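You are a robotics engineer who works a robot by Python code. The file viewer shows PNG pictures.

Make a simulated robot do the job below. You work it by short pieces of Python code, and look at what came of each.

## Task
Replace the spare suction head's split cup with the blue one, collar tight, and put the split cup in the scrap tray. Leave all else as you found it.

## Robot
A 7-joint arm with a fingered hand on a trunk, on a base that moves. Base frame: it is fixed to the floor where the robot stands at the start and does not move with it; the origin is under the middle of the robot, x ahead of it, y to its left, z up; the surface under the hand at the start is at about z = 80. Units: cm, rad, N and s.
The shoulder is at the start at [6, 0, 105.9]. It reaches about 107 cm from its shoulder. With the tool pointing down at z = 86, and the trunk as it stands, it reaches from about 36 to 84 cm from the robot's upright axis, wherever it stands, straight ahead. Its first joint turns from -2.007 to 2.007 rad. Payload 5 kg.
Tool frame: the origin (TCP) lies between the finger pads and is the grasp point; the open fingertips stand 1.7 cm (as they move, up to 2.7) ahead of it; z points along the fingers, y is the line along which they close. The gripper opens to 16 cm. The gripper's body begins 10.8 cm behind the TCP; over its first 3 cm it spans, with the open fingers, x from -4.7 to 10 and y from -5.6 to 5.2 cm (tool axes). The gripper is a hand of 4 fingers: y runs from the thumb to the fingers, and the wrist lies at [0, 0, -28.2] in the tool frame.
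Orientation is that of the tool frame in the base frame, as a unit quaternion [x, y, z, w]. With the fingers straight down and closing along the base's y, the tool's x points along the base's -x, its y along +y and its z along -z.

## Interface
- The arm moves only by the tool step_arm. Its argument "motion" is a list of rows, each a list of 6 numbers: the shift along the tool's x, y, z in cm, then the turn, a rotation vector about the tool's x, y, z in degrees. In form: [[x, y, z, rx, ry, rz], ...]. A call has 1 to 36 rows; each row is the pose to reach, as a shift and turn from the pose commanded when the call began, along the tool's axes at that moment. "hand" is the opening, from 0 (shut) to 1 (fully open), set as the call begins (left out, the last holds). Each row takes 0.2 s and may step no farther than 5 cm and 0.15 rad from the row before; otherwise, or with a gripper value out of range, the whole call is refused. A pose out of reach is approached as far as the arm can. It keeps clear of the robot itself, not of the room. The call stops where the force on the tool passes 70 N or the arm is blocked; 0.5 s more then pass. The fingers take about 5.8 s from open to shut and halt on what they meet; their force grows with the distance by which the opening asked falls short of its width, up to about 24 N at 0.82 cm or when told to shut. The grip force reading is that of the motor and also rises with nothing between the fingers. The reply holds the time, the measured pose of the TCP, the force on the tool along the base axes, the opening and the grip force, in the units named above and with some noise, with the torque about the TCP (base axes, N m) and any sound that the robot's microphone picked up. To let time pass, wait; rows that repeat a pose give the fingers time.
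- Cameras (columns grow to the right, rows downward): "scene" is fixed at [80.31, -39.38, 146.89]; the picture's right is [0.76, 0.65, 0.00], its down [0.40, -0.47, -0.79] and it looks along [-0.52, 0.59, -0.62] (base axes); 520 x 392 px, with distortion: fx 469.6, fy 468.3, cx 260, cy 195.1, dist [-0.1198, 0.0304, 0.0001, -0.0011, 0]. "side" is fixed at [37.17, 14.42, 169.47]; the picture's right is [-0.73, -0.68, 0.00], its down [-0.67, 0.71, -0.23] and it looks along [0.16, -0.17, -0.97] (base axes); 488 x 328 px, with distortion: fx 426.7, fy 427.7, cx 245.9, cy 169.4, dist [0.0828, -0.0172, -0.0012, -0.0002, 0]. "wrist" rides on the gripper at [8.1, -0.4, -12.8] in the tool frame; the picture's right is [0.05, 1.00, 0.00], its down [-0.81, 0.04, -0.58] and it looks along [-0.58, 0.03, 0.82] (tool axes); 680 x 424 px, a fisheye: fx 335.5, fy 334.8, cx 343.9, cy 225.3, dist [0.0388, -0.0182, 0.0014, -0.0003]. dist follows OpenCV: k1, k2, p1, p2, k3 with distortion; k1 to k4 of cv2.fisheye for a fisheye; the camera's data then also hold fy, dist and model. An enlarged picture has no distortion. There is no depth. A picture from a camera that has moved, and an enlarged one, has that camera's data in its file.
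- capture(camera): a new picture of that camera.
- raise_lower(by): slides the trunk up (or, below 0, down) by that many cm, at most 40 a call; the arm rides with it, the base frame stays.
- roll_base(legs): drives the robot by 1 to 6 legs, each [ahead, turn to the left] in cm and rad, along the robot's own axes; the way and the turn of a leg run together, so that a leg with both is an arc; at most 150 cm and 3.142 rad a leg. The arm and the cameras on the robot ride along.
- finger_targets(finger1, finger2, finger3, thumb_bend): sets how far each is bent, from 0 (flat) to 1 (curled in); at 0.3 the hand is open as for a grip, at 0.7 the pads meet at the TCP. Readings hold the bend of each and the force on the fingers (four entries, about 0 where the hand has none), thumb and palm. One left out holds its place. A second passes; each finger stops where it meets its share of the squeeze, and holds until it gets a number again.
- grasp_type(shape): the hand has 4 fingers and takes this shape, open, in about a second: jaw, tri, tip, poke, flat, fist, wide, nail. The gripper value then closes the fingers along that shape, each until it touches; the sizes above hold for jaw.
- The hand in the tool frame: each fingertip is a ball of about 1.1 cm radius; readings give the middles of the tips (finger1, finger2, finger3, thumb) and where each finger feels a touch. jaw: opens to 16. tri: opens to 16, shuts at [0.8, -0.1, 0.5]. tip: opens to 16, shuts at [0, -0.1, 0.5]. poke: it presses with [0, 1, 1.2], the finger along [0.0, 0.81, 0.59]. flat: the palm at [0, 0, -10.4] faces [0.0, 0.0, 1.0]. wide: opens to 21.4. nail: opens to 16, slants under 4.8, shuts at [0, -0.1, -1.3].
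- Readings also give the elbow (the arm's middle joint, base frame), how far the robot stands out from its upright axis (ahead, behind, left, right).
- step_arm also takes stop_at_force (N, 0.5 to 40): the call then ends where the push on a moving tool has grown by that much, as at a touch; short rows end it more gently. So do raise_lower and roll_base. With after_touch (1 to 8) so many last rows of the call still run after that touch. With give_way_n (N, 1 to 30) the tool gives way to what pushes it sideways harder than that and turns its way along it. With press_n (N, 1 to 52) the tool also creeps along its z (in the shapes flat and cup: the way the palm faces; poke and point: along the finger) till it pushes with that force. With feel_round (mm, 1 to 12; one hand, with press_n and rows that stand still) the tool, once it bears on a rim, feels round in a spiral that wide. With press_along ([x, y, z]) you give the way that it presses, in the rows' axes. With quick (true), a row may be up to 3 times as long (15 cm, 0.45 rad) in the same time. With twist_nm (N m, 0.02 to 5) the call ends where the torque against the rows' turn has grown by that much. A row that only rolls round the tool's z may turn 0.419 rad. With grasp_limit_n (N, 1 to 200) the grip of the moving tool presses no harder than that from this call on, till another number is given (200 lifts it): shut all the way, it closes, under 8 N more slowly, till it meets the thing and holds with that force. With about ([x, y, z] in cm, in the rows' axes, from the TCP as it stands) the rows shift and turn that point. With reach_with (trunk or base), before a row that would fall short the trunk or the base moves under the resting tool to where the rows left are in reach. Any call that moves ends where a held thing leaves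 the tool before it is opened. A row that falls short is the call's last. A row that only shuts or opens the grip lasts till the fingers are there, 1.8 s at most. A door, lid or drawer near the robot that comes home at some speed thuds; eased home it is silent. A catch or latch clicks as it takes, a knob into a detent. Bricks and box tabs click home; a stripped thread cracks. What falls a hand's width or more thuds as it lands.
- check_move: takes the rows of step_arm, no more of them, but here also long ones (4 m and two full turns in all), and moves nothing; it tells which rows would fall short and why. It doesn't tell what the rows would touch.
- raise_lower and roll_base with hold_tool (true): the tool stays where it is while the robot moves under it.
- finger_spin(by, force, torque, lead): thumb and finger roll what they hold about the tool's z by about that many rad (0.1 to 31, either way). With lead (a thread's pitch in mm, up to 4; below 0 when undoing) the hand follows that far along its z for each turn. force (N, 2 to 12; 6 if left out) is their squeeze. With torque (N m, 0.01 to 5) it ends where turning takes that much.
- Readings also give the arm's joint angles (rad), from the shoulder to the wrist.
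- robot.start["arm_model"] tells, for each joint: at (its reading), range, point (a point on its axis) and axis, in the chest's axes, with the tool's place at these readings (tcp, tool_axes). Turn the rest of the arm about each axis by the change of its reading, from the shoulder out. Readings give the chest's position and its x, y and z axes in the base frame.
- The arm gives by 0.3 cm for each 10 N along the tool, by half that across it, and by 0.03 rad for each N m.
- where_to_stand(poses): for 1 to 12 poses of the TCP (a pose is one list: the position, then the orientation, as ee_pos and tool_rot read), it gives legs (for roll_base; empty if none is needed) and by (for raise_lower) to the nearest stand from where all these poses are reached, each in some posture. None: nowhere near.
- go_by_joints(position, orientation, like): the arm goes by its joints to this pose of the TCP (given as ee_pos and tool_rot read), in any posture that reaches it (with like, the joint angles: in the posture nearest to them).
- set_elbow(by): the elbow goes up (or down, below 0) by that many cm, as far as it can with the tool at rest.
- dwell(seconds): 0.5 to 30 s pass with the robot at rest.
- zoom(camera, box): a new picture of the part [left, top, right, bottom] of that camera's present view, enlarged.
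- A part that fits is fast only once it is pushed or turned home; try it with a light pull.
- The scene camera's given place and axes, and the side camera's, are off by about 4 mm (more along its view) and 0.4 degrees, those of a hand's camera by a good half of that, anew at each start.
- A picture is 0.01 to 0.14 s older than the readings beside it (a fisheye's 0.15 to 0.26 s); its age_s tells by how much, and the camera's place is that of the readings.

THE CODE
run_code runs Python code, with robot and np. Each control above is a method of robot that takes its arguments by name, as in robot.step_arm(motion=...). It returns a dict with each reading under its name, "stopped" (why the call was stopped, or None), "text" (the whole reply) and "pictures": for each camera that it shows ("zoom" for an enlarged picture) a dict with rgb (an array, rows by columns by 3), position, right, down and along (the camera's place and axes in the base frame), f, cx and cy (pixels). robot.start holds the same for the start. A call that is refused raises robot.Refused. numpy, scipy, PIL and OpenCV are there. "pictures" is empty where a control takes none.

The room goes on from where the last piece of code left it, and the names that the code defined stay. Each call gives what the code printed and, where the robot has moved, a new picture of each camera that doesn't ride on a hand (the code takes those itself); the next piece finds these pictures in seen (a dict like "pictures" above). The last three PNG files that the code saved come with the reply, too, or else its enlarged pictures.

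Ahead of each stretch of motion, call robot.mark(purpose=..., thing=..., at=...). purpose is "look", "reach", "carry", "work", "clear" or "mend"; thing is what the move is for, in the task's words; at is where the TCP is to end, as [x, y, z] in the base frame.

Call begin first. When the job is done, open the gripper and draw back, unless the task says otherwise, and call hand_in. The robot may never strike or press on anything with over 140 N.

Request:
begin()

```text
The code runs in /workdir/runs/start0.
time: 0.0
ee_pos: [49.6, -22.56, 107.54]
tool_rot: [0.0, 1.0, 0.0, 0.0]
ft_force: [0.7, -0.3, -0.7]
ft_torque: [0.0, 0.0, -0.01]
opening: 15.98
grip_force: 0.0
shape: jaw
bend: [0.3, 0.3, 0.3, 0.3]
finger forces: [0.0, 0.2, 0.0, 0.1, 0.0, 0.0]
fingertips: [[2.98, 8.89, 0.69], [-0.01, 9.02, 0.71], [-3.04, 9.03, 0.69], [0.03, -9.19, 0.47]]
joint angles: [0.452, 0.166, -0.03, 1.702, -0.435, 1.513, -2.494]
elbow: [15.38, -4.35, 143.5]
trunk travel left (down, up): [-66.8, 32.2]
robot x, y, heading: [0.12, -0.02, -0.002]
stands out: [56.2, 30.2, 34.5, 34.5]
chest position: [0.02, -0.01, 105.93]
chest axes: [[1.0, 0.0, 0.0], [0.0, 1.0, 0.0], [0.0, 0.0, 1.0]]
at 0 s; pictures: scene, side
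```

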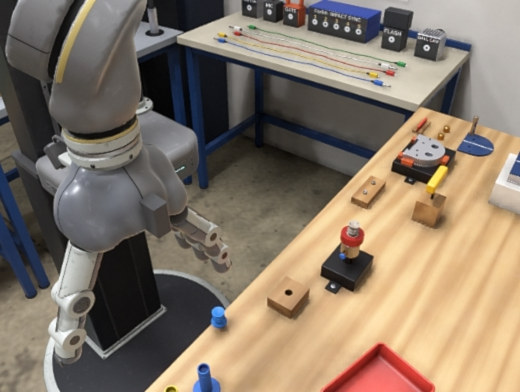

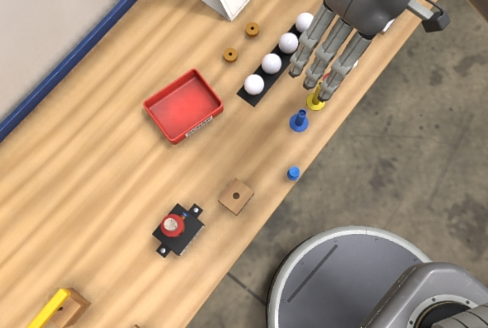

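```python
print(robot.start.keys())
print(robot.start['arm_model'])
for k,v in robot.start['pictures'].items(): print(k,{a:(b if a!='rgb' else b.shape) for a,b in v.items()})
r=robot.zoom(camera='scene',box=[300,205,400,305])
r=robot.zoom(camera='scene',box=[160,270,320,392])
r=robot.zoom(camera='side',box=[135,185,225,265])
print({a:(b if a!='rgb' else b.shape) for a,b in r['pictures']['zoom'].items()})
```

```text
dict_keys(['stopped', 'text', 'time', 'ee_pos', 'tool_rot', 'ft_force', 'ft_torque', 'opening', 'grip_force', 'shape', 'bend', 'finger forces', 'fingertips', 'joint angles', 'elbow', 'trunk travel left (down, up)', 'robot x, y, heading', 'stands out', 'chest position', 'chest axes', 'pictures', 'arm_model'])
{'at': [0.45117, 0.16633, -0.03002, 1.7017, -0.43494, 1.51337, -2.4939], 'range': [[-1.95477, 1.95477], [-0.31416, 2.70526], [-2.56563, 2.56563], [0.03491, 2.56563], [-2.86234, 2.86234], [-2.86234, 2.86234], [-3.00197, 3.00197]], 'point': [[6.0, 0.0, -9.99], [6.0, 0.0, 0.01], [7.73, -0.84, 11.45], [15.22, -4.6, 37.51], [26.91, -10.7, 37.6], [49.55, -22.55, 29.78], [49.56, -22.55, 22.78]], 'axis': [[0.0, 0.0, -1.0], [0.436, 0.8999, 0.0], [0.149, -0.0722, 0.9862], [0.4625, 0.8866, -0.005], [0.8471, -0.4435, -0.2928], [0.6914, 0.5223, -0.4992], [0.0009, 0.0007, -1.0]], 'slides': [False, False, False, False, False, False, False], 'tcp': [49.58, -22.53, 1.6], 'tool_axes': [[-1.0, 0.0006, -0.0009], [0.0006, 1.0, 0.0007], [0.0009, 0.0007, -1.0]]}
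scene {'position': array([ 80.31, -39.38, 146.89]), 'right': array([0.7558, 0.6548, 0.    ]), 'down': array([ 0.4043, -0.4666, -0.7866]), 'along': array([-0.5151,  0.5945, -0.6174]), 'f': 469.6, 'cx': 260.0, 'cy': 195.1, 'fy': 468.3, 'dist': array([-1.198e-01,  3.040e-02,  1.000e-04, -1.100e-03,  0.000e+00]), 'model': 'radial', 'age_s': 0.094, 'rgb': (392, 520, 3)}
wrist {'position': array([ 41.4 , -22.98, 120.32]), 'right': array([-5.140e-02,  9.987e-01,  7.000e-04]), 'down': array([0.8144, 0.0415, 0.5787]), 'along': array([ 0.5779,  0.0303, -0.8156]), 'f': 335.5, 'cx': 343.9, 'cy': 225.3, 'fy': 334.8, 'dist': array([ 0.0388, -0.0182,  0.0014, -0.0003]), 'model': 'fisheye', 'age_s': 0.23, 'rgb': (424, 680, 3)}
side {'position': array([ 37.17,  14.42, 169.47]), 'right': array([-0.7293, -0.6842,  0.    ]), 'down': array([-0.6651,  0.7089, -0.2346]), 'along': array([ 0.1605, -0.1711, -0.9721]), 'f': 426.7, 'cx': 245.9, 'cy': 169.4, 'fy': 427.7, 'dist': array([ 0.0828, -0.0172, -0.0012, -0.0002,  0.    ]), 'model': 'radial', 'age_s': 0.091, 'rgb': (328, 488, 3)}
{'position': array([ 37.17,  14.42, 169.47]), 'right': array([-0.7293, -0.6842,  0.    ]), 'down': array([-0.6651,  0.7089, -0.2346]), 'along': array([ 0.1605, -0.1711, -0.9721]), 'f': 1756.6, 'cx': 513.8, 'cy': -63.9, 'age_s': 0.091, 'rgb': (327, 488, 3)}
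at 0 s; pictures: 002_zoom.png, 003_zoom.png, 004_zoom.png
```

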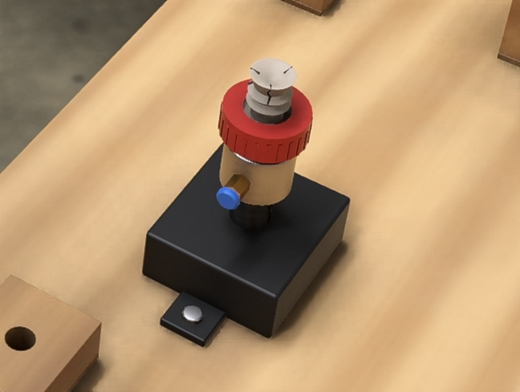

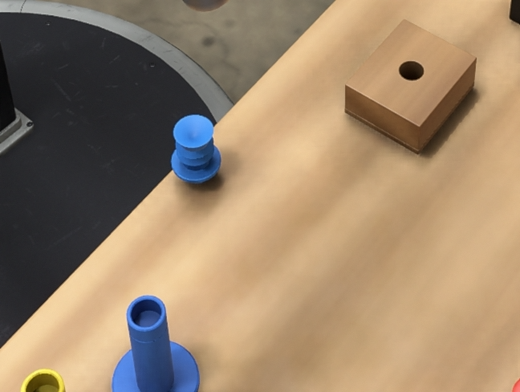

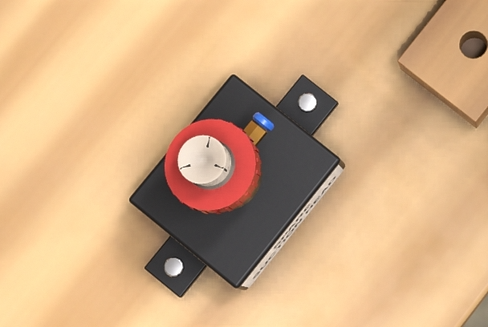

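```python
from PIL import Image
import cv2
def save(p,name,s=1):
    im=Image.fromarray(p['rgb'] if isinstance(p,dict) else p)
    if s!=1: im=im.resize((int(im.width*s),int(im.height*s)),Image.LANCZOS)
    im.save(name)
def zoom(cam,box):
    return robot.zoom(camera=cam,box=box)['pictures']['zoom']
Z={}
Z['sh']=zoom('scene',[310,212,396,277])
Z['sb']=zoom('scene',[178,286,264,351])
w=robot.capture(camera='wrist')['pictures']['wrist']
save(Z['sh'],'a.png',2);save(Z['sb'],'b.png',2);save(w,'c.png',1.5)
```

```text
at 0 s; pictures: a.png, b.png, c.png
```

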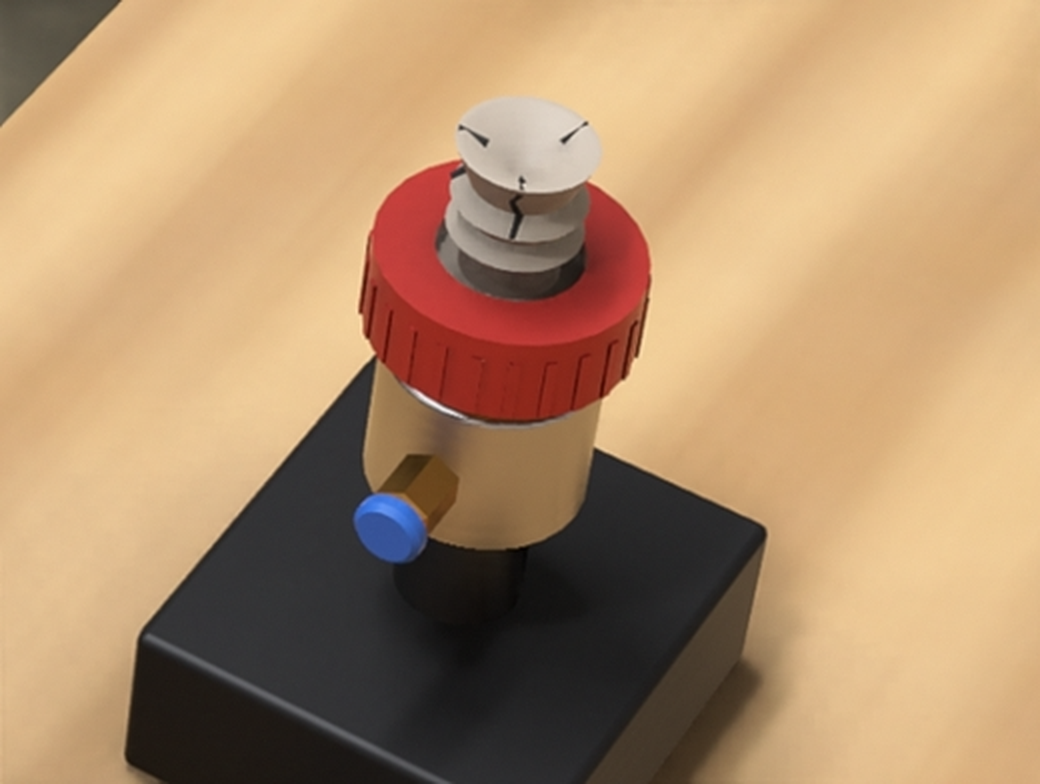

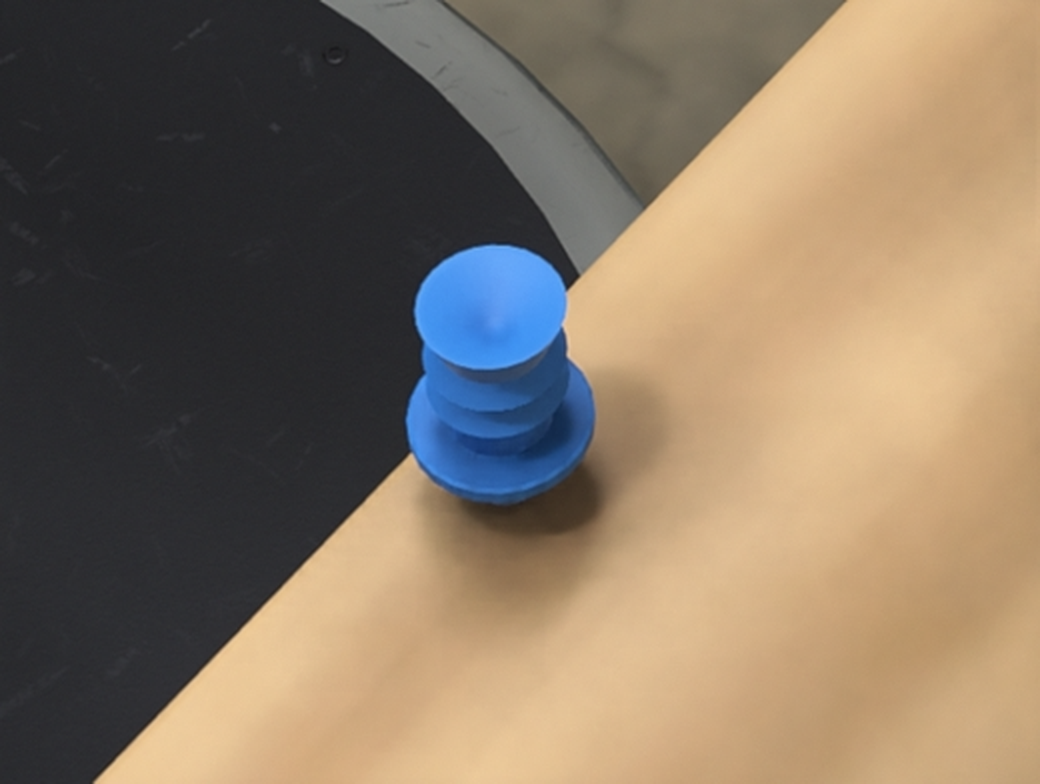

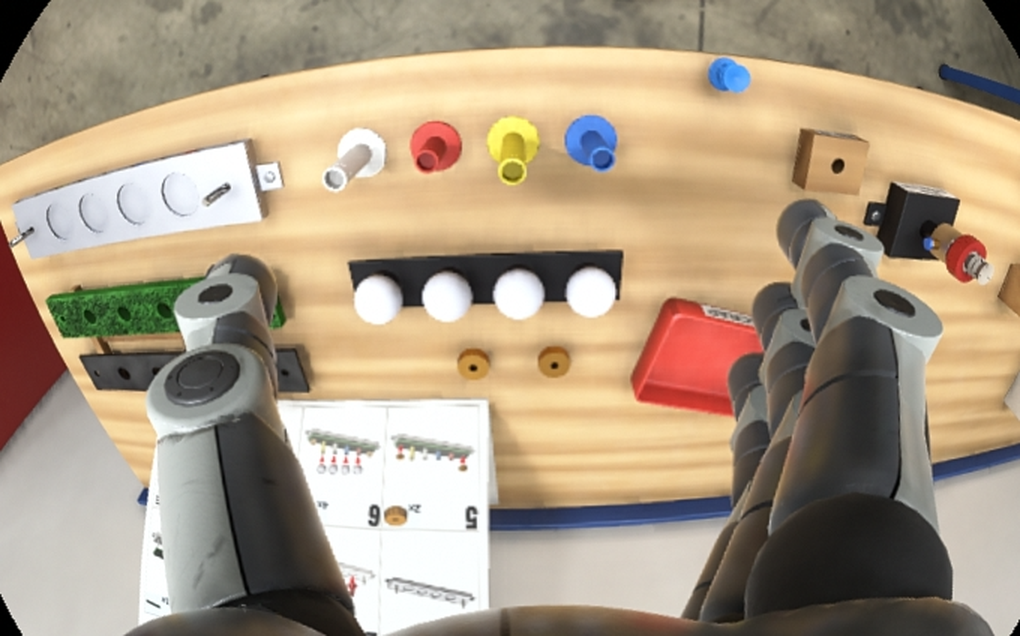

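```python
Z['wb']=zoom('wrist',[455,25,520,75])
Z['wh']=zoom('wrist',[570,110,680,200])
Z['wt']=zoom('wrist',[420,185,530,285])
save(Z['wb'],'a.png',1.5);save(Z['wh'],'b.png',1.5);save(Z['wt'],'c.png',1.5)
```

```text
at 0 s; pictures: a.png, b.png, c.png
```

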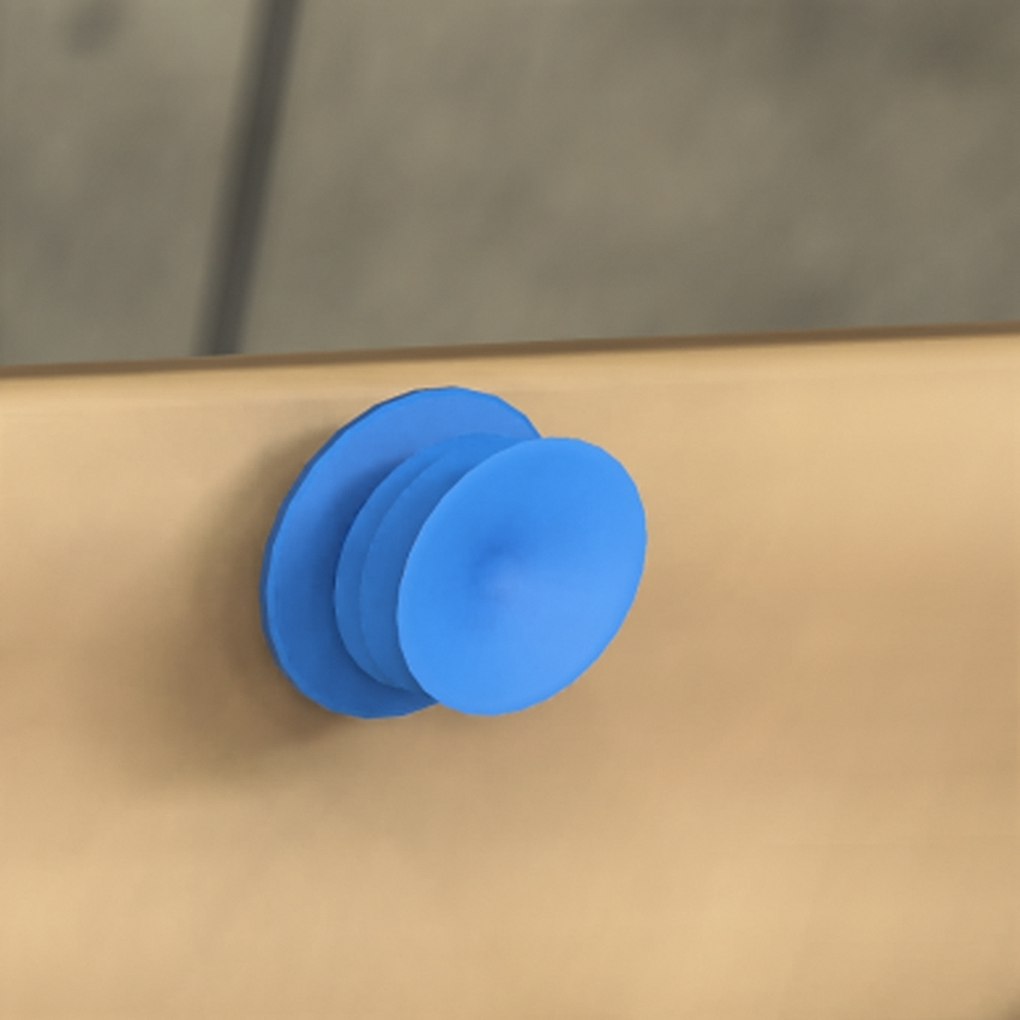

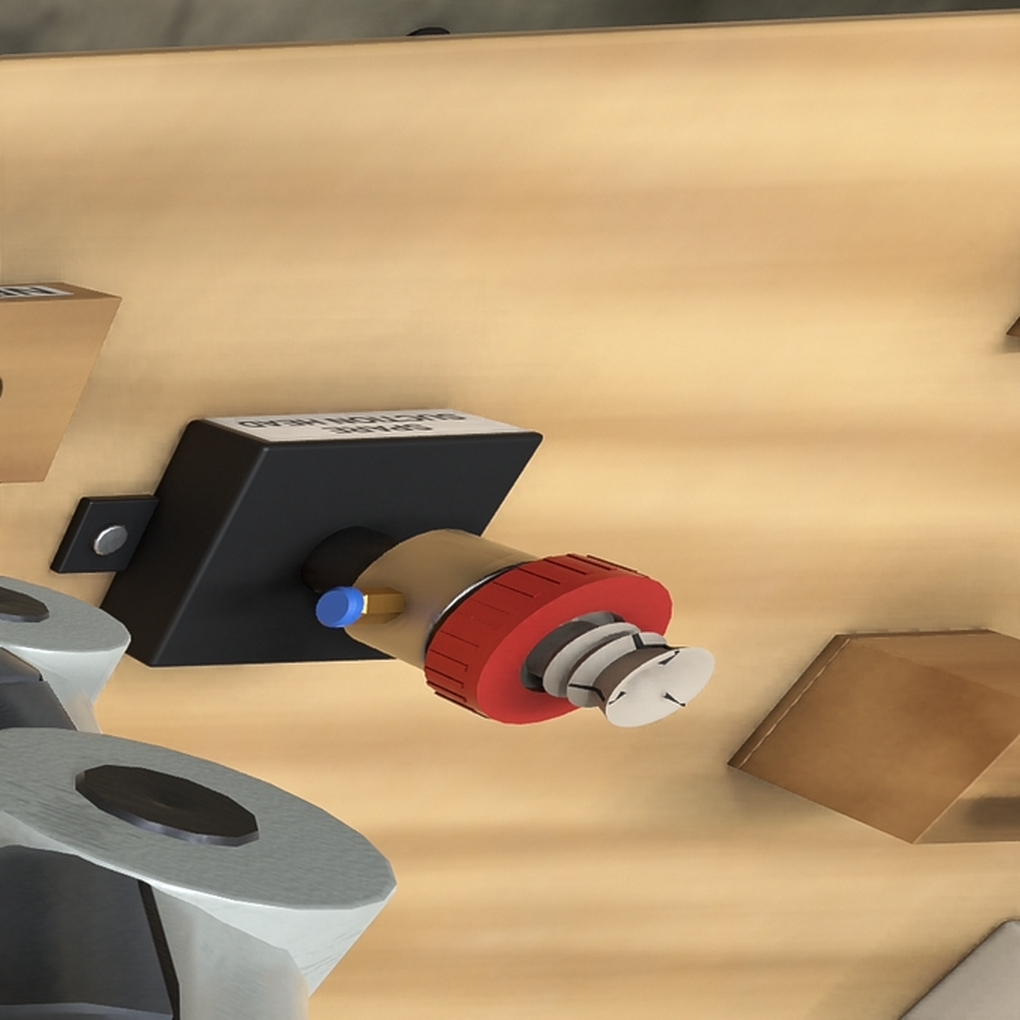

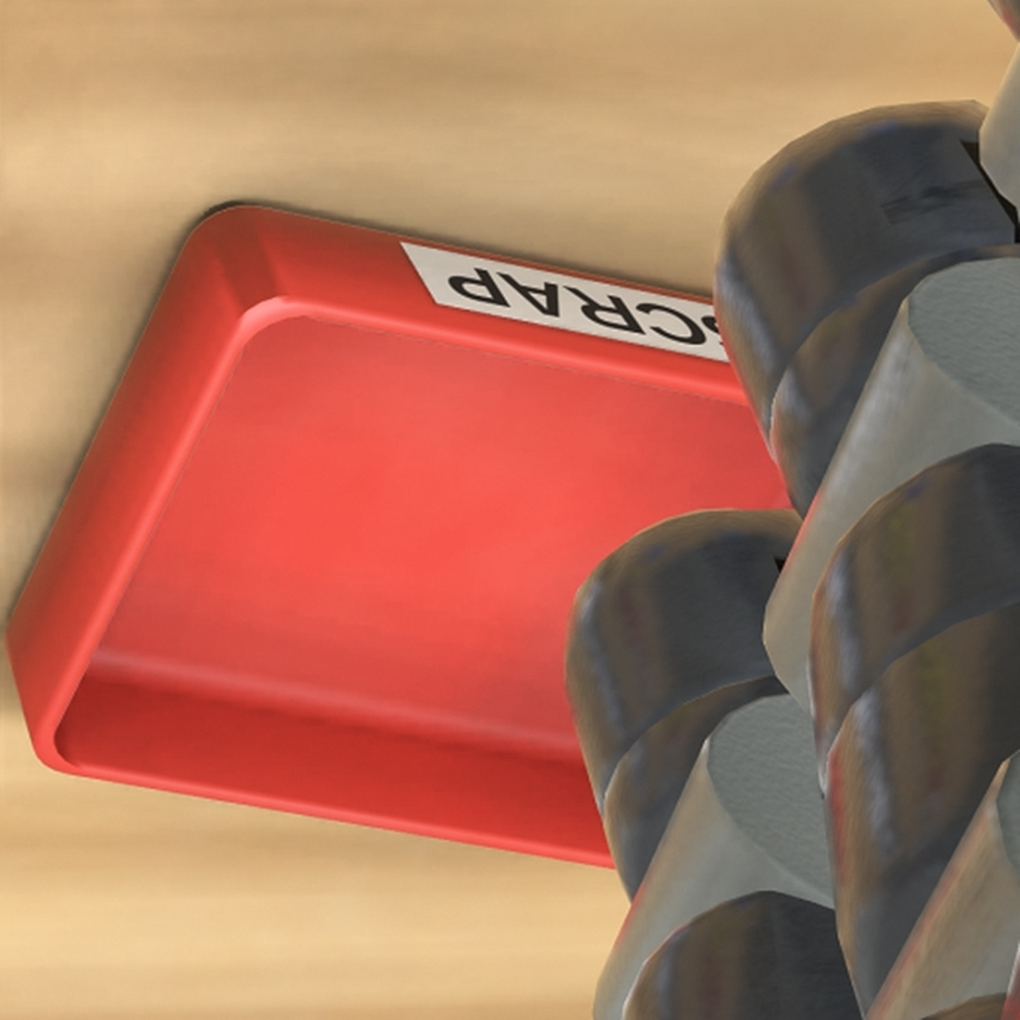

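```python
Z['db']=zoom('side',[253,147,334,201])
Z['dh']=zoom('side',[135,200,216,254])
Z['dt']=zoom('side',[120,62,250,150])
save(Z['db'],'a.png',2);save(Z['dh'],'b.png',2);save(Z['dt'],'c.png',2)
```

```text
at 0 s; pictures: a.png, b.png, c.png
```

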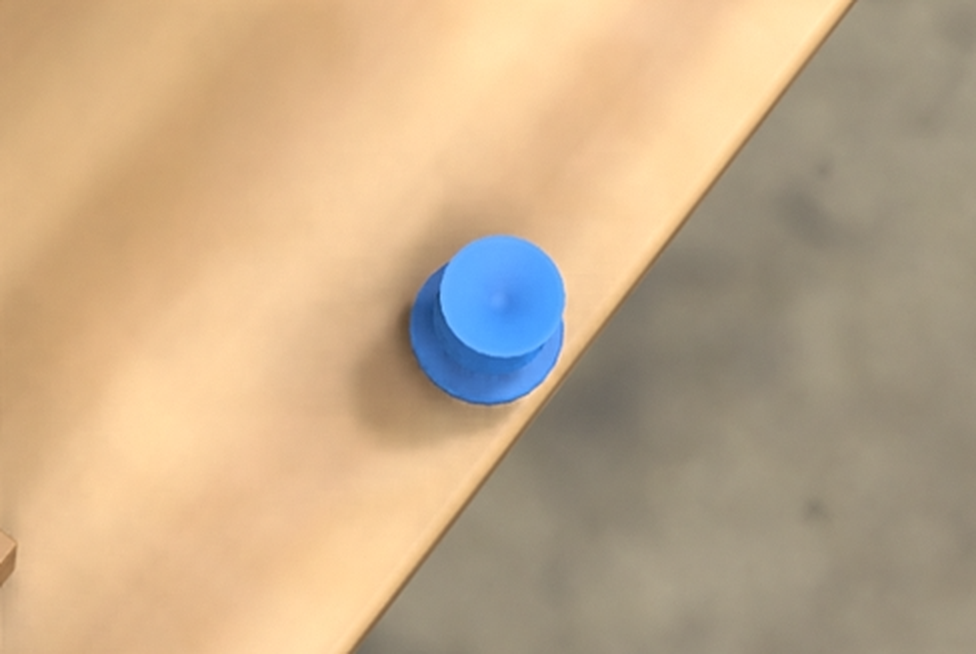

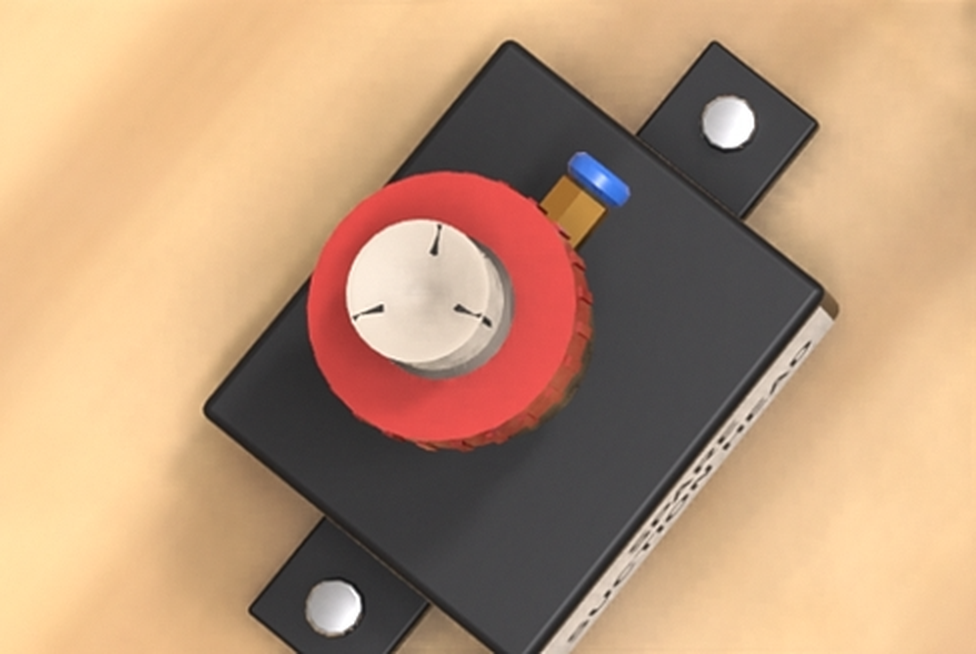

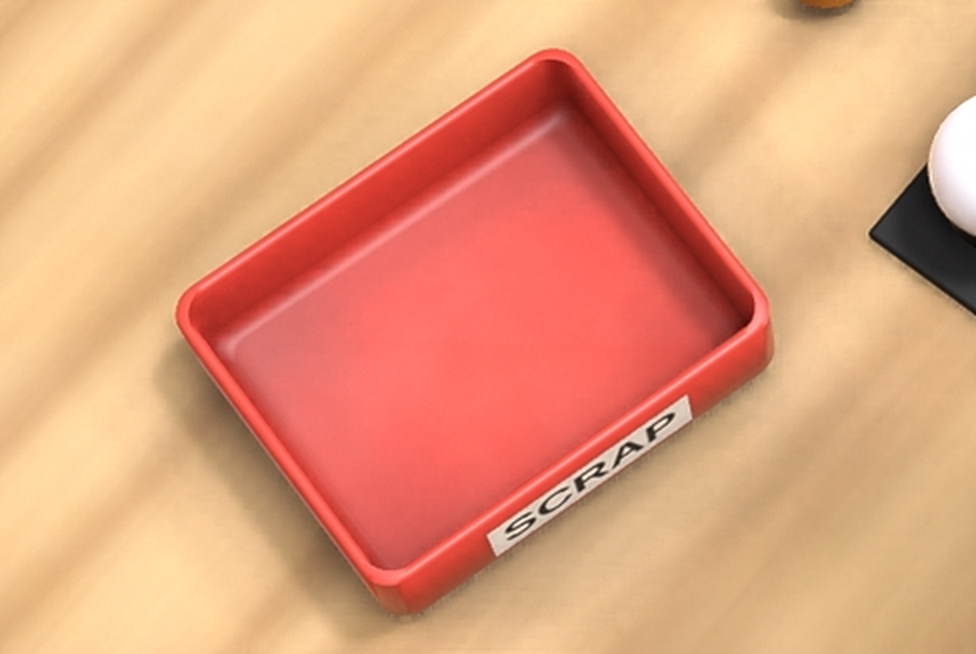

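```python
Z['wk']=zoom('wrist',[520,75,590,140])
Z['dk']=zoom('side',[196,170,277,224])
Z['sb2']=zoom('scene',[198,302,240,334])
save(Z['wk'],'a.png',1.5);save(Z['dk'],'b.png',2);save(Z['sb2'],'c.png',2)
for k,v in Z.items(): print(k,{a:(np.round(b,4) if a not in('rgb','model') else '') for a,b in v.items()},v['rgb'].shape)
```

```text
sh {'position': array([ 80.31, -39.38, 146.89]), 'right': array([0.7558, 0.6548, 0.    ]), 'down': array([ 0.4043, -0.4666, -0.7866]), 'along': array([-0.5151,  0.5945, -0.6174]), 'f': np.float64(2771.9), 'cx': np.float64(-295.2), 'cy': np.float64(-100.3), 'age_s': np.float64(0.094), 'rgb': ''} (392, 520, 3)
sb {'position': array([ 80.31, -39.38, 146.89]), 'right': array([0.7558, 0.6548, 0.    ]), 'down': array([ 0.4043, -0.4666, -0.7866]), 'along': array([-0.5151,  0.5945, -0.6174]), 'f': np.float64(2732.9), 'cx': np.float64(490.3), 'cy': np.float64(-533.1), 'age_s': np.float64(0.094), 'rgb': ''} (392, 520, 3)
wb {'position': array([ 41.4 , -22.98, 120.32]), 'right': array([-5.140e-02,  9.987e-01,  7.000e-04]), 'down': array([0.8144, 0.0415, 0.5787]), 'along': array([ 0.5779,  0.0303, -0.8156]), 'f': np.float64(2348.8), 'cx': np.float64(-859.6), 'cy': np.float64(1799.5), 'age_s': np.float64(0.23), 'rgb': ''} (680, 680, 3)
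wh {'position': array([ 41.4 , -22.98, 120.32]), 'right': array([-5.140e-02,  9.987e-01,  7.000e-04]), 'down': array([0.8144, 0.0415, 0.5787]), 'along': array([ 0.5779,  0.0303, -0.8156]), 'f': np.float64(836.8), 'cx': np.float64(-657.3), 'cy': np.float64(606.6), 'age_s': np.float64(0.23), 'rgb': ''} (680, 680, 3)
wt {'position': array([ 41.4 , -22.98, 120.32]), 'right': array([-5.140e-02,  9.987e-01,  7.000e-04]), 'down': array([0.8144, 0.0415, 0.5787]), 'along': array([ 0.5779,  0.0303, -0.8156]), 'f': np.float64(1751.5), 'cx': np.float64(-403.9), 'cy': np.float64(282.8), 'age_s': np.float64(0.23), 'rgb': ''} (680, 680, 3)
db {'position': array([ 37.17,  14.42, 169.47]), 'right': array([-0.7293, -0.6842,  0.    ]), 'down': array([-0.6651,  0.7089, -0.2346]), 'along': array([ 0.1605, -0.1711, -0.9721]), 'f': np.float64(2580.5), 'cx': np.float64(-43.3), 'cy': np.float64(135.9), 'age_s': np.float64(0.091), 'rgb': ''} (327, 488, 3)
dh {'position': array([ 37.17,  14.42, 169.47]), 'right': array([-0.7293, -0.6842,  0.    ]), 'down': array([-0.6651,  0.7089, -0.2346]), 'along': array([ 0.1605, -0.1711, -0.9721]), 'f': np.float64(2588.4), 'cx': np.float64(668.5), 'cy': np.float64(-183.8), 'age_s': np.float64(0.091), 'rgb': ''} (327, 488, 3)
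dt {'position': array([ 37.17,  14.42, 169.47]), 'right': array([-0.7293, -0.6842,  0.    ]), 'down': array([-0.6651,  0.7089, -0.2346]), 'along': array([ 0.1605, -0.1711, -0.9721]), 'f': np.float64(1600.0), 'cx': np.float64(470.5), 'cy': np.float64(399.3), 'age_s': np.float64(0.091), 'rgb': ''} (327, 488, 3)
wk {'position': array([ 41.4 , -22.98, 120.32]), 'right': array([-5.140e-02,  9.987e-01,  7.000e-04]), 'down': array([0.8144, 0.0415, 0.5787]), 'along': array([ 0.5779,  0.0303, -0.8156]), 'f': np.float64(1820.6), 'cx': np.float64(-1066.5), 'cy': np.float64(1132.9), 'age_s': np.float64(0.23), 'rgb': ''} (680, 680, 3)
dk {'position': array([ 37.17,  14.42, 169.47]), 'right': array([-0.7293, -0.6842,  0.    ]), 'down': array([-0.6651,  0.7089, -0.2346]), 'along': array([ 0.1605, -0.1711, -0.9721]), 'f': np.float64(2572.7), 'cx': np.float64(300.5), 'cy': np.float64(-2.3), 'age_s': np.float64(0.091), 'rgb': ''} (327, 488, 3)
sb2 {'position': array([ 80.31, -39.38, 146.89]), 'right': array([0.7558, 0.6548, 0.    ]), 'down': array([ 0.4043, -0.4666, -0.7866]), 'along': array([-0.5151,  0.5945, -0.6174]), 'f': np.float64(5558.2), 'cx': np.float64(749.9), 'cy': np.float64(-1276.9), 'age_s': np.float64(0.094), 'rgb': ''} (392, 520, 3)
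at 0 s; pictures: a.png, b.png, c.png
```

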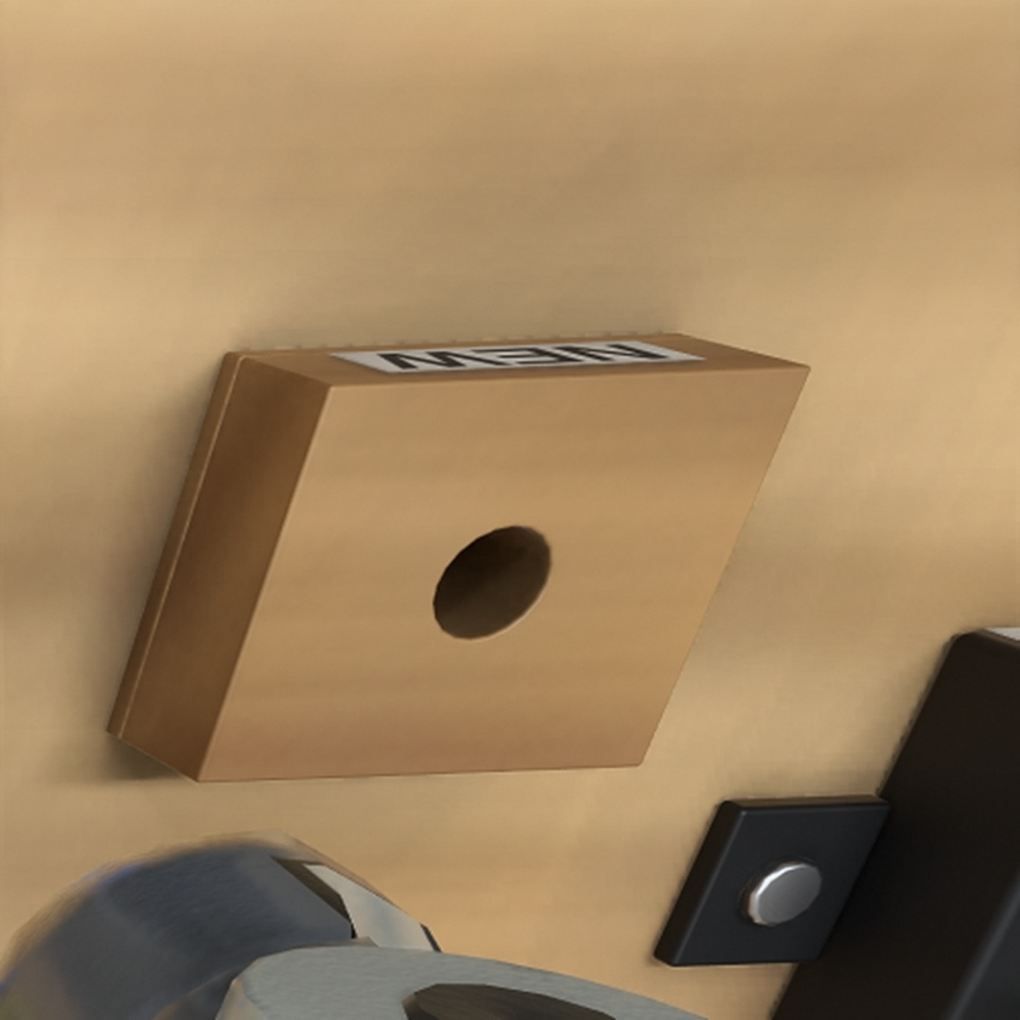

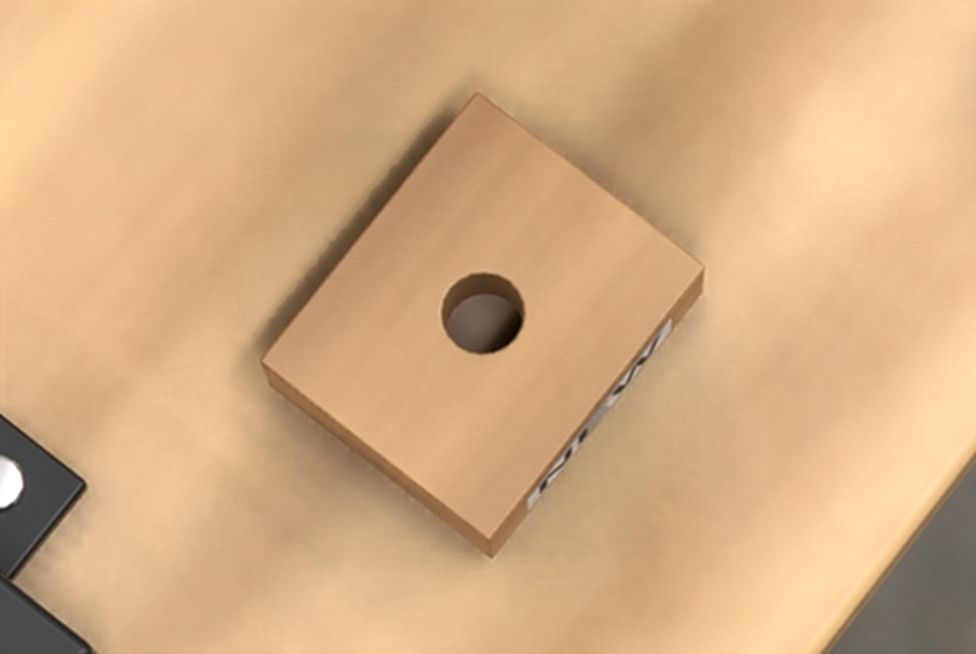

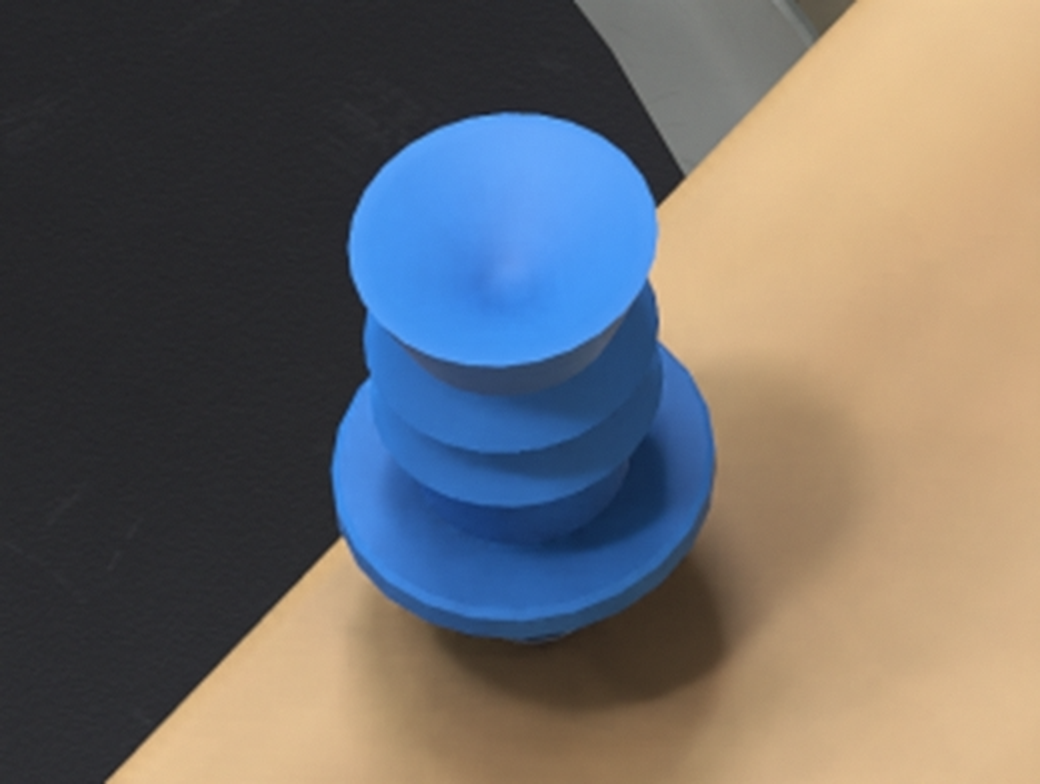

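```python
from scipy.spatial.transform import Rotation as Rot
from scipy.optimize import least_squares
def ray(p,u,v,s=1):
    u=(u+0.5)/s-0.5; v=(v+0.5)/s-0.5
    if 'dist' in p:
        K=np.array([[p['f'],0,p['cx']],[0,p['fy'],p['cy']],[0,0,1.]])
        pt=np.array([[[u,v]]],float)
        xy=(cv2.fisheye.undistortPoints(pt,K,np.array(p['dist'])) if p['model']=='fisheye' else cv2.undistortPoints(pt,K,np.array(p['dist'])))[0,0]
    else: xy=[(u-p['cx'])/p['f'],(v-p['cy'])/p['f']]
    d=xy[0]*np.array(p['right'])+xy[1]*np.array(p['down'])+np.array(p['along'])
    return np.array(p['position'],float),d/np.linalg.norm(d)
def tri(rays):
    A=np.zeros((3,3));b=np.zeros(3)
    for o,d in rays:
        M=np.eye(3)-np.outer(d,d);A+=M;b+=M@o
    x=np.linalg.solve(A,b)
    return np.round(x,2),[round(float(np.linalg.norm(np.cross(x-o,d))),2) for o,d in rays]
def atz(r,z):
    o,d=r;return o+d*(z-o[2])/d[2]
def proj(p,X,s=1):
    X=np.atleast_2d(X)-np.array(p['position'])
    x=X@np.array(p['right']);y=X@np.array(p['down']);z=X@np.array(p['along'])
    return np.stack([(p['f']*x/z+p['cx']+.5)*s-.5,(p['f']*y/z+p['cy']+.5)*s-.5],1)
S={'s':2,'d':2,'w':1.5}
def R_(k,u,v): return ray(Z[k],u,v,S[k[0]])
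obs={'bluetop':[('sb2',503,240),('db',502.5,296),('wb',522,576)],
'greytop':[('sh',529,145),('dh',418,290.5),('wh',660,686)],
'collartop':[('sh',511,251),('dh',442.5,305),('wh',574,647)],
'hole':[('dk',483,313),('wk',492,582)],
'bolt':[('dh',728,122),('wk',786,893)],
'basecorner_-x-y':[('sh',143,636),('dh',822,292),('wh',265,445)],
'basecorner_+x+y':[('sh',764,531),('dh',206,409)],
'blk1':[('dk',704,267),('wk',330,386)],'blk2':[('dk',490,538),('wk',809,367)],'blk3':[('dk',262,362),('wk',641,765)],'blk4':[('dk',476,93),('wk',199,781)],
'blk1b':[('dk',703,291),('wk',226,353)],'blk2b':[('dk',492,558),('wk',676,334)],
}
for k,o in obs.items(): print(k,tri([R_(*a) for a in o]), tri([R_(*a) for a in o[:2]])[0])
for nm,k,a,b,z in [('bluetop','db',(440,296),(565,296),84.5),('flange','db',(410,328),(564,328),81.8),('grey','dh',(346,290),(490,290),93),('collar','dh',(308,305),(577,305),91),('hole','dk',(442,313),(524,313),82.5)]:
    print(nm,np.linalg.norm(atz(R_(k,*a),z)-atz(R_(k,*b),z)))
for uv in [(553,45),(773,303),(390,590),(174,308)]: print(atz(R_('dt',*uv),83))
```

```text
bluetop (array([43.44, -7.11, 84.41]), [0.17, 0.23, 0.21]) [43.54 -7.19 84.39]
greytop (array([52.74, 17.57, 92.44]), [0.04, 0.23, 0.24]) [52.88 17.49 92.62]
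collartop (array([52.72, 17.57, 90.31]), [0.05, 0.27, 0.29]) [52.88 17.47 90.52]
hole (array([48.9 ,  4.65, 82.98]), [0.21, 0.21]) [48.9   4.65 82.98]
bolt (array([53.23, 12.36, 81.21]), [0.23, 0.23]) [53.23 12.36 81.21]
basecorner_-x-y (array([49.71, 13.35, 83.32]), [0.01, 0.22, 0.23]) [49.85 13.28 83.48]
basecorner_+x+y (array([55.94, 21.63, 83.42]), [0.04, 0.04]) [55.94 21.63 83.42]
blk1 (array([46.72,  1.48, 82.98]), [0.2, 0.2]) [46.72  1.48 82.98]
blk2 (array([46.19,  7.35, 82.98]), [0.19, 0.19]) [46.19  7.35 82.98]
blk3 (array([51.08,  7.84, 82.96]), [0.2, 0.2]) [51.08  7.84 82.96]
blk4 (array([51.62,  1.96, 82.96]), [0.23, 0.23]) [51.62  1.96 82.96]
blk1b (array([46.71,  1.45, 80.64]), [0.19, 0.19]) [46.71  1.45 80.64]
blk2b (array([46.2 ,  7.37, 80.51]), [0.19, 0.19]) [46.2   7.37 80.51]
bluetop 2.1147136129422
flange 2.6841019315363157
grey 2.1231420143662314
collar 4.067118541549498
hole 1.4048933884367425
[75.44107607 -9.63903003 83.        ]
[65.07881505 -8.21786629 83.        ]
[66.96280458  5.4270772  83.        ]
[77.58226614  3.72386428 83.        ]
at 0 s; pictures: none, as the robot has not moved
```

```python
def circ(c,r,n=120,a0=0,a1=2*np.pi,R=None):
    t=np.linspace(a0,a1,n);P=np.stack([r*np.cos(t),r*np.sin(t),0*t],1)
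    if R is not None: P=P@R.T
    return P+np.array(c)
def overlay(p,curves,name,s=2,pts=()):
    im=cv2.resize(p['rgb'],None,fx=s,fy=s,interpolation=cv2.INTER_CUBIC).copy()
    for c in curves:
        uv=proj(p,c,s)
        for q in uv: cv2.circle(im,(int(round(q[0])),int(round(q[1]))),1,(0,255,0),-1)
    for q in pts: cv2.circle(im,(int(round((q[0]+.5)*s-.5)),int(round((q[1]+.5)*s-.5))),1,(255,255,0),-1)
    Image.fromarray(im).save(name)
c=atz(R_('sh',529,145),92.6)
cur=[circ(c,1.05,50),circ(c+[0,0,-2.1],2.03,70),circ(c+[0,0,-2.1],1.12,50),circ(c+[0,0,-3.7],2.03,70),circ(c+[0,0,-1.0],1.03,50),circ(c+[0,0,-1.6],1.03,50)]
overlay(Z['sh'],cur,'a.png')
c=atz(R_('sb2',503,240),84.4)
cur=[circ(c,1.05,50),circ(c+[0,0,-1.0],1.03,50),circ(c+[0,0,-1.6],1.03,50),circ(c+[0,0,-2.6],1.35,50),circ(c+[0,0,-2.85],1.35,50),circ(c+[0,0,-4.1],.6,50)]
overlay(Z['sb2'],cur,'b.png')
for i in range(5):
    r=robot.capture(camera='side');print(r.get('time'),r.get('ee_pos'),r.get('tool_rot'),r.get('ft_force'))
print(r['text'])
print(robot.check_move(motion=[[-3.2,40,8,0,0,25],[-3.2,40,17,0,0,25],[-21,20,20,0,0,25],[6.1,15.4,23,0,0,25]])['text'])
```

```text
None None None None
None None None None
None None None None
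None None None None
None None None None
taken
every row is in reach
fingertips at the last pose, as now bent (base frame): [[44.6, 2.3, 83.9], [47.3, 1.0, 83.9], [50.0, -0.2, 83.9], [39.6, -15.5, 84.1]]
at 0 s; pictures: scene, side, a.png, b.png
```

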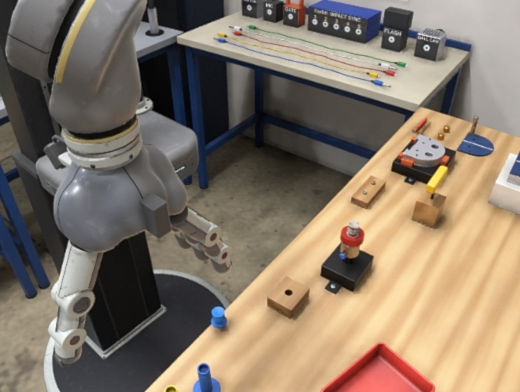

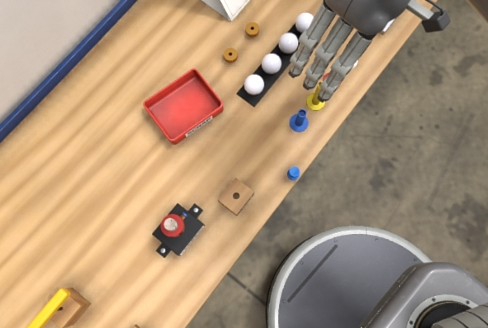

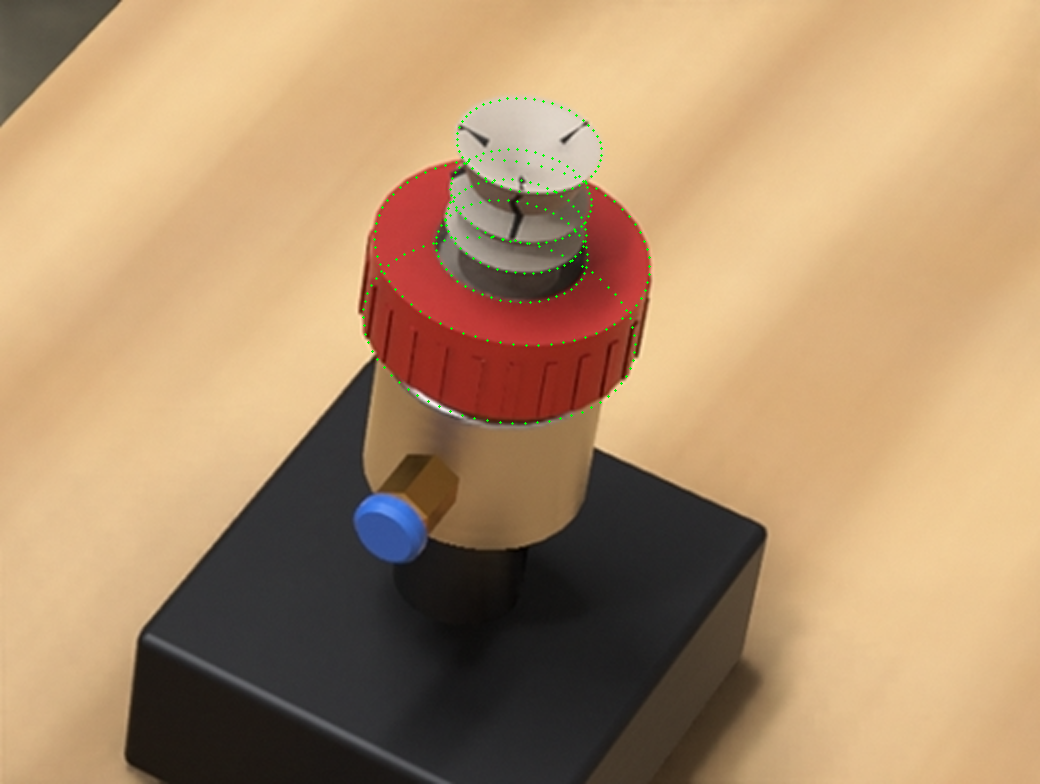

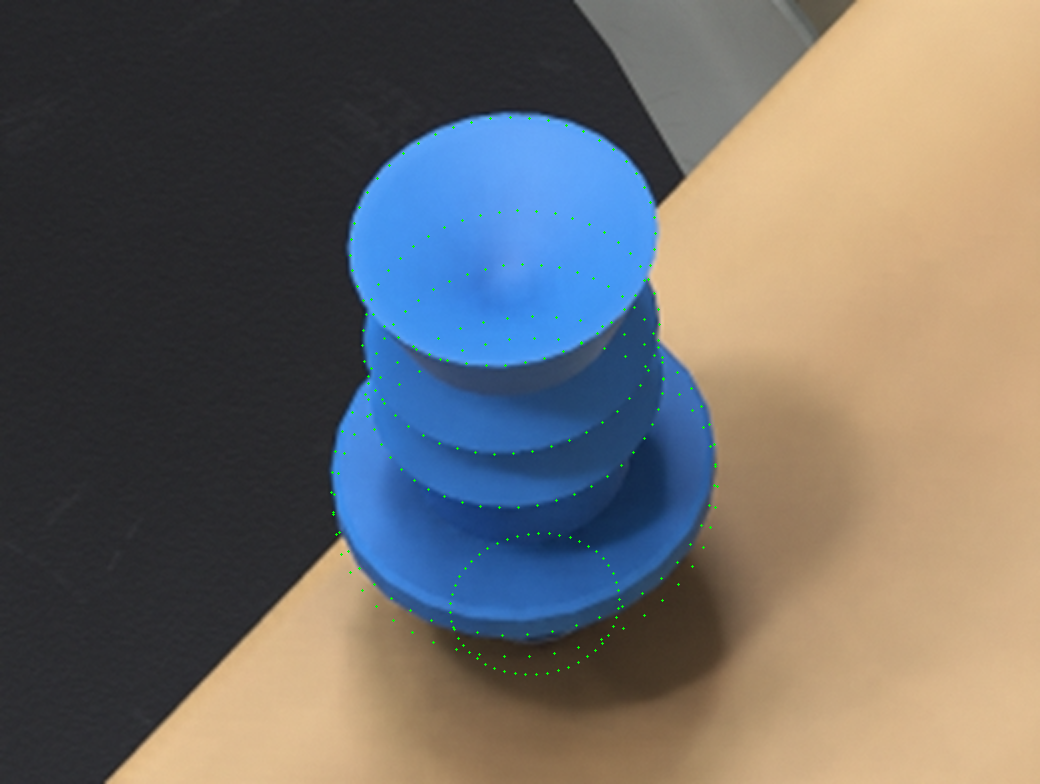

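```python
R0=Rot.from_quat([0,1,0,0])
def Ryaw(deg): return Rot.from_euler('z',deg,degrees=True)*R0
st={'p':np.array(robot.start['ee_pos'],float),'R':Rot.from_quat(robot.start['tool_rot']),'last':robot.start}
def show(r,full=False):
    st['last']=r
    if full: print(r['text']);return
    for k in ['stopped','time','ee_pos','tool_rot','ft_force','ft_torque','opening','grip_force','finger forces','fingertips']: print(k,r.get(k),end='; ')
    print()
def sync(r=None):
    r=r or st['last'];st['p']=np.array(r['ee_pos'],float);st['R']=Rot.from_quat(r['tool_rot'])
def rows_for(poses):
    Ri=st['R'].inv()
    return [list(map(float,np.r_[Ri.apply(np.array(p)-st['p']),(Ri*R).as_rotvec(degrees=True)])) for p,R in poses]
def path(wps,R=None,vmax=4.0,rnd=2.5,nmin=3):
    P=[st['p']]+[np.array(w,float) for w in wps]
    pts=[P[0]]
    for i in range(1,len(P)-1):
        a,b,c=P[i-1],P[i],P[i+1]
        d1=min(rnd,0.5*np.linalg.norm(b-a));d2=min(rnd,0.5*np.linalg.norm(c-b))
        s=b+(a-b)/np.linalg.norm(a-b)*d1;e=b+(c-b)/np.linalg.norm(c-b)*d2
        for t in np.linspace(0,1,12): pts.append((1-t)**2*s+2*t*(1-t)*b+t*t*e)
    pts.append(P[-1]);pts=np.array(pts)
    L=np.r_[0,np.cumsum(np.linalg.norm(np.diff(pts,axis=0),axis=1))]
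    R=st['R'] if R is None else R
    rv=(st['R'].inv()*R).as_rotvec()
    n=int(max(nmin,np.ceil(1.5*L[-1]/vmax),np.ceil(1.5*np.linalg.norm(rv)/0.13)));n=min(n,36)
    out=[]
    for t in np.arange(1,n+1)/n:
        u=3*t*t-2*t**3
        out.append((np.array([np.interp(u*L[-1],L,pts[:,j]) for j in range(3)]),st['R']*Rot.from_rotvec(rv*u)))
    return out
def run(poses,full=False,**kw):
    r=robot.step_arm(motion=rows_for(poses),**kw)
    st['p'],st['R']=np.array(poses[-1][0],float),poses[-1][1]
    show(r,full or bool(r['stopped']))
    if r['stopped']: sync(r)
    return r
def move(wps,R=None,vmax=4.0,rnd=2.5,nmin=3,**kw): return run(path(wps,R,vmax,rnd,nmin),**kw)
YAW=-25
robot.mark(purpose='reach',thing='collar of the spare suction head',at=[52.8,17.5,90.8])
r=robot.grasp_type(shape='tip');show(r)
r=move([[52.8,17.5,103],[52.8,17.5,97]],Ryaw(YAW),rnd=5,hand=0.4,full=True)
W1=r
print(r['pictures'].keys())
w=robot.capture(camera='wrist')['pictures']['wrist'];save(w,'a.png',1.5)
```

```text
stopped None; time 0.9; ee_pos [49.6, -22.56, 107.54]; tool_rot [0.0, 1.0, 0.001, 0.0]; ft_force [-0.8, 0.2, -0.1]; ft_torque [0.0, 0.0, 0.01]; opening 15.98; grip_force 0.1; finger forces [0.0, 0.0, 0.0, 0.0, 0.0, 0.0]; fingertips [[3.04, 12.4, -1.38], [-0.01, 9.02, 0.71], [-3.02, 12.33, -1.41], [0.01, -9.29, 0.39]]; 
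time: 4.8
ee_pos: [52.71, 17.59, 96.97]
tool_rot: [0.218, 0.976, 0.001, 0.0]
ft_force: [0.0, 0.3, 0.5]
ft_torque: [0.0, 0.01, 0.01]
opening: 6.47
grip_force: 0.1
shape: tip
bend: [0.03, 0.54, 0.03, 0.54]
finger forces: [0.1, 0.0, 0.1, 0.1, 0.0, 0.0]
fingertips: [[3.02, 12.23, -1.17], [-0.07, 4.29, 0.55], [-3.06, 12.13, -1.25], [0.03, -4.45, 0.46]]
joint angles: [-0.115, 0.283, 0.284, 1.841, -0.422, 1.21, -1.028]
elbow: [20.24, 3.09, 142.12]
joints allow a turn about the tool's z of: [4.189, -2.094]
trunk travel left (down, up): [-66.8, 32.2]
robot x, y, heading: [0.12, -0.02, -0.002]
stands out: [62.3, 30.2, 34.5, 34.5]
chest position: [0.0, -0.0, 105.93]
chest axes: [[1.0, 0.0, 0.0002], [0.0, 1.0, -0.0001], [-0.0002, 0.0001, 1.0]]
dict_keys([])
at 5 s; pictures: scene, side, a.png
```

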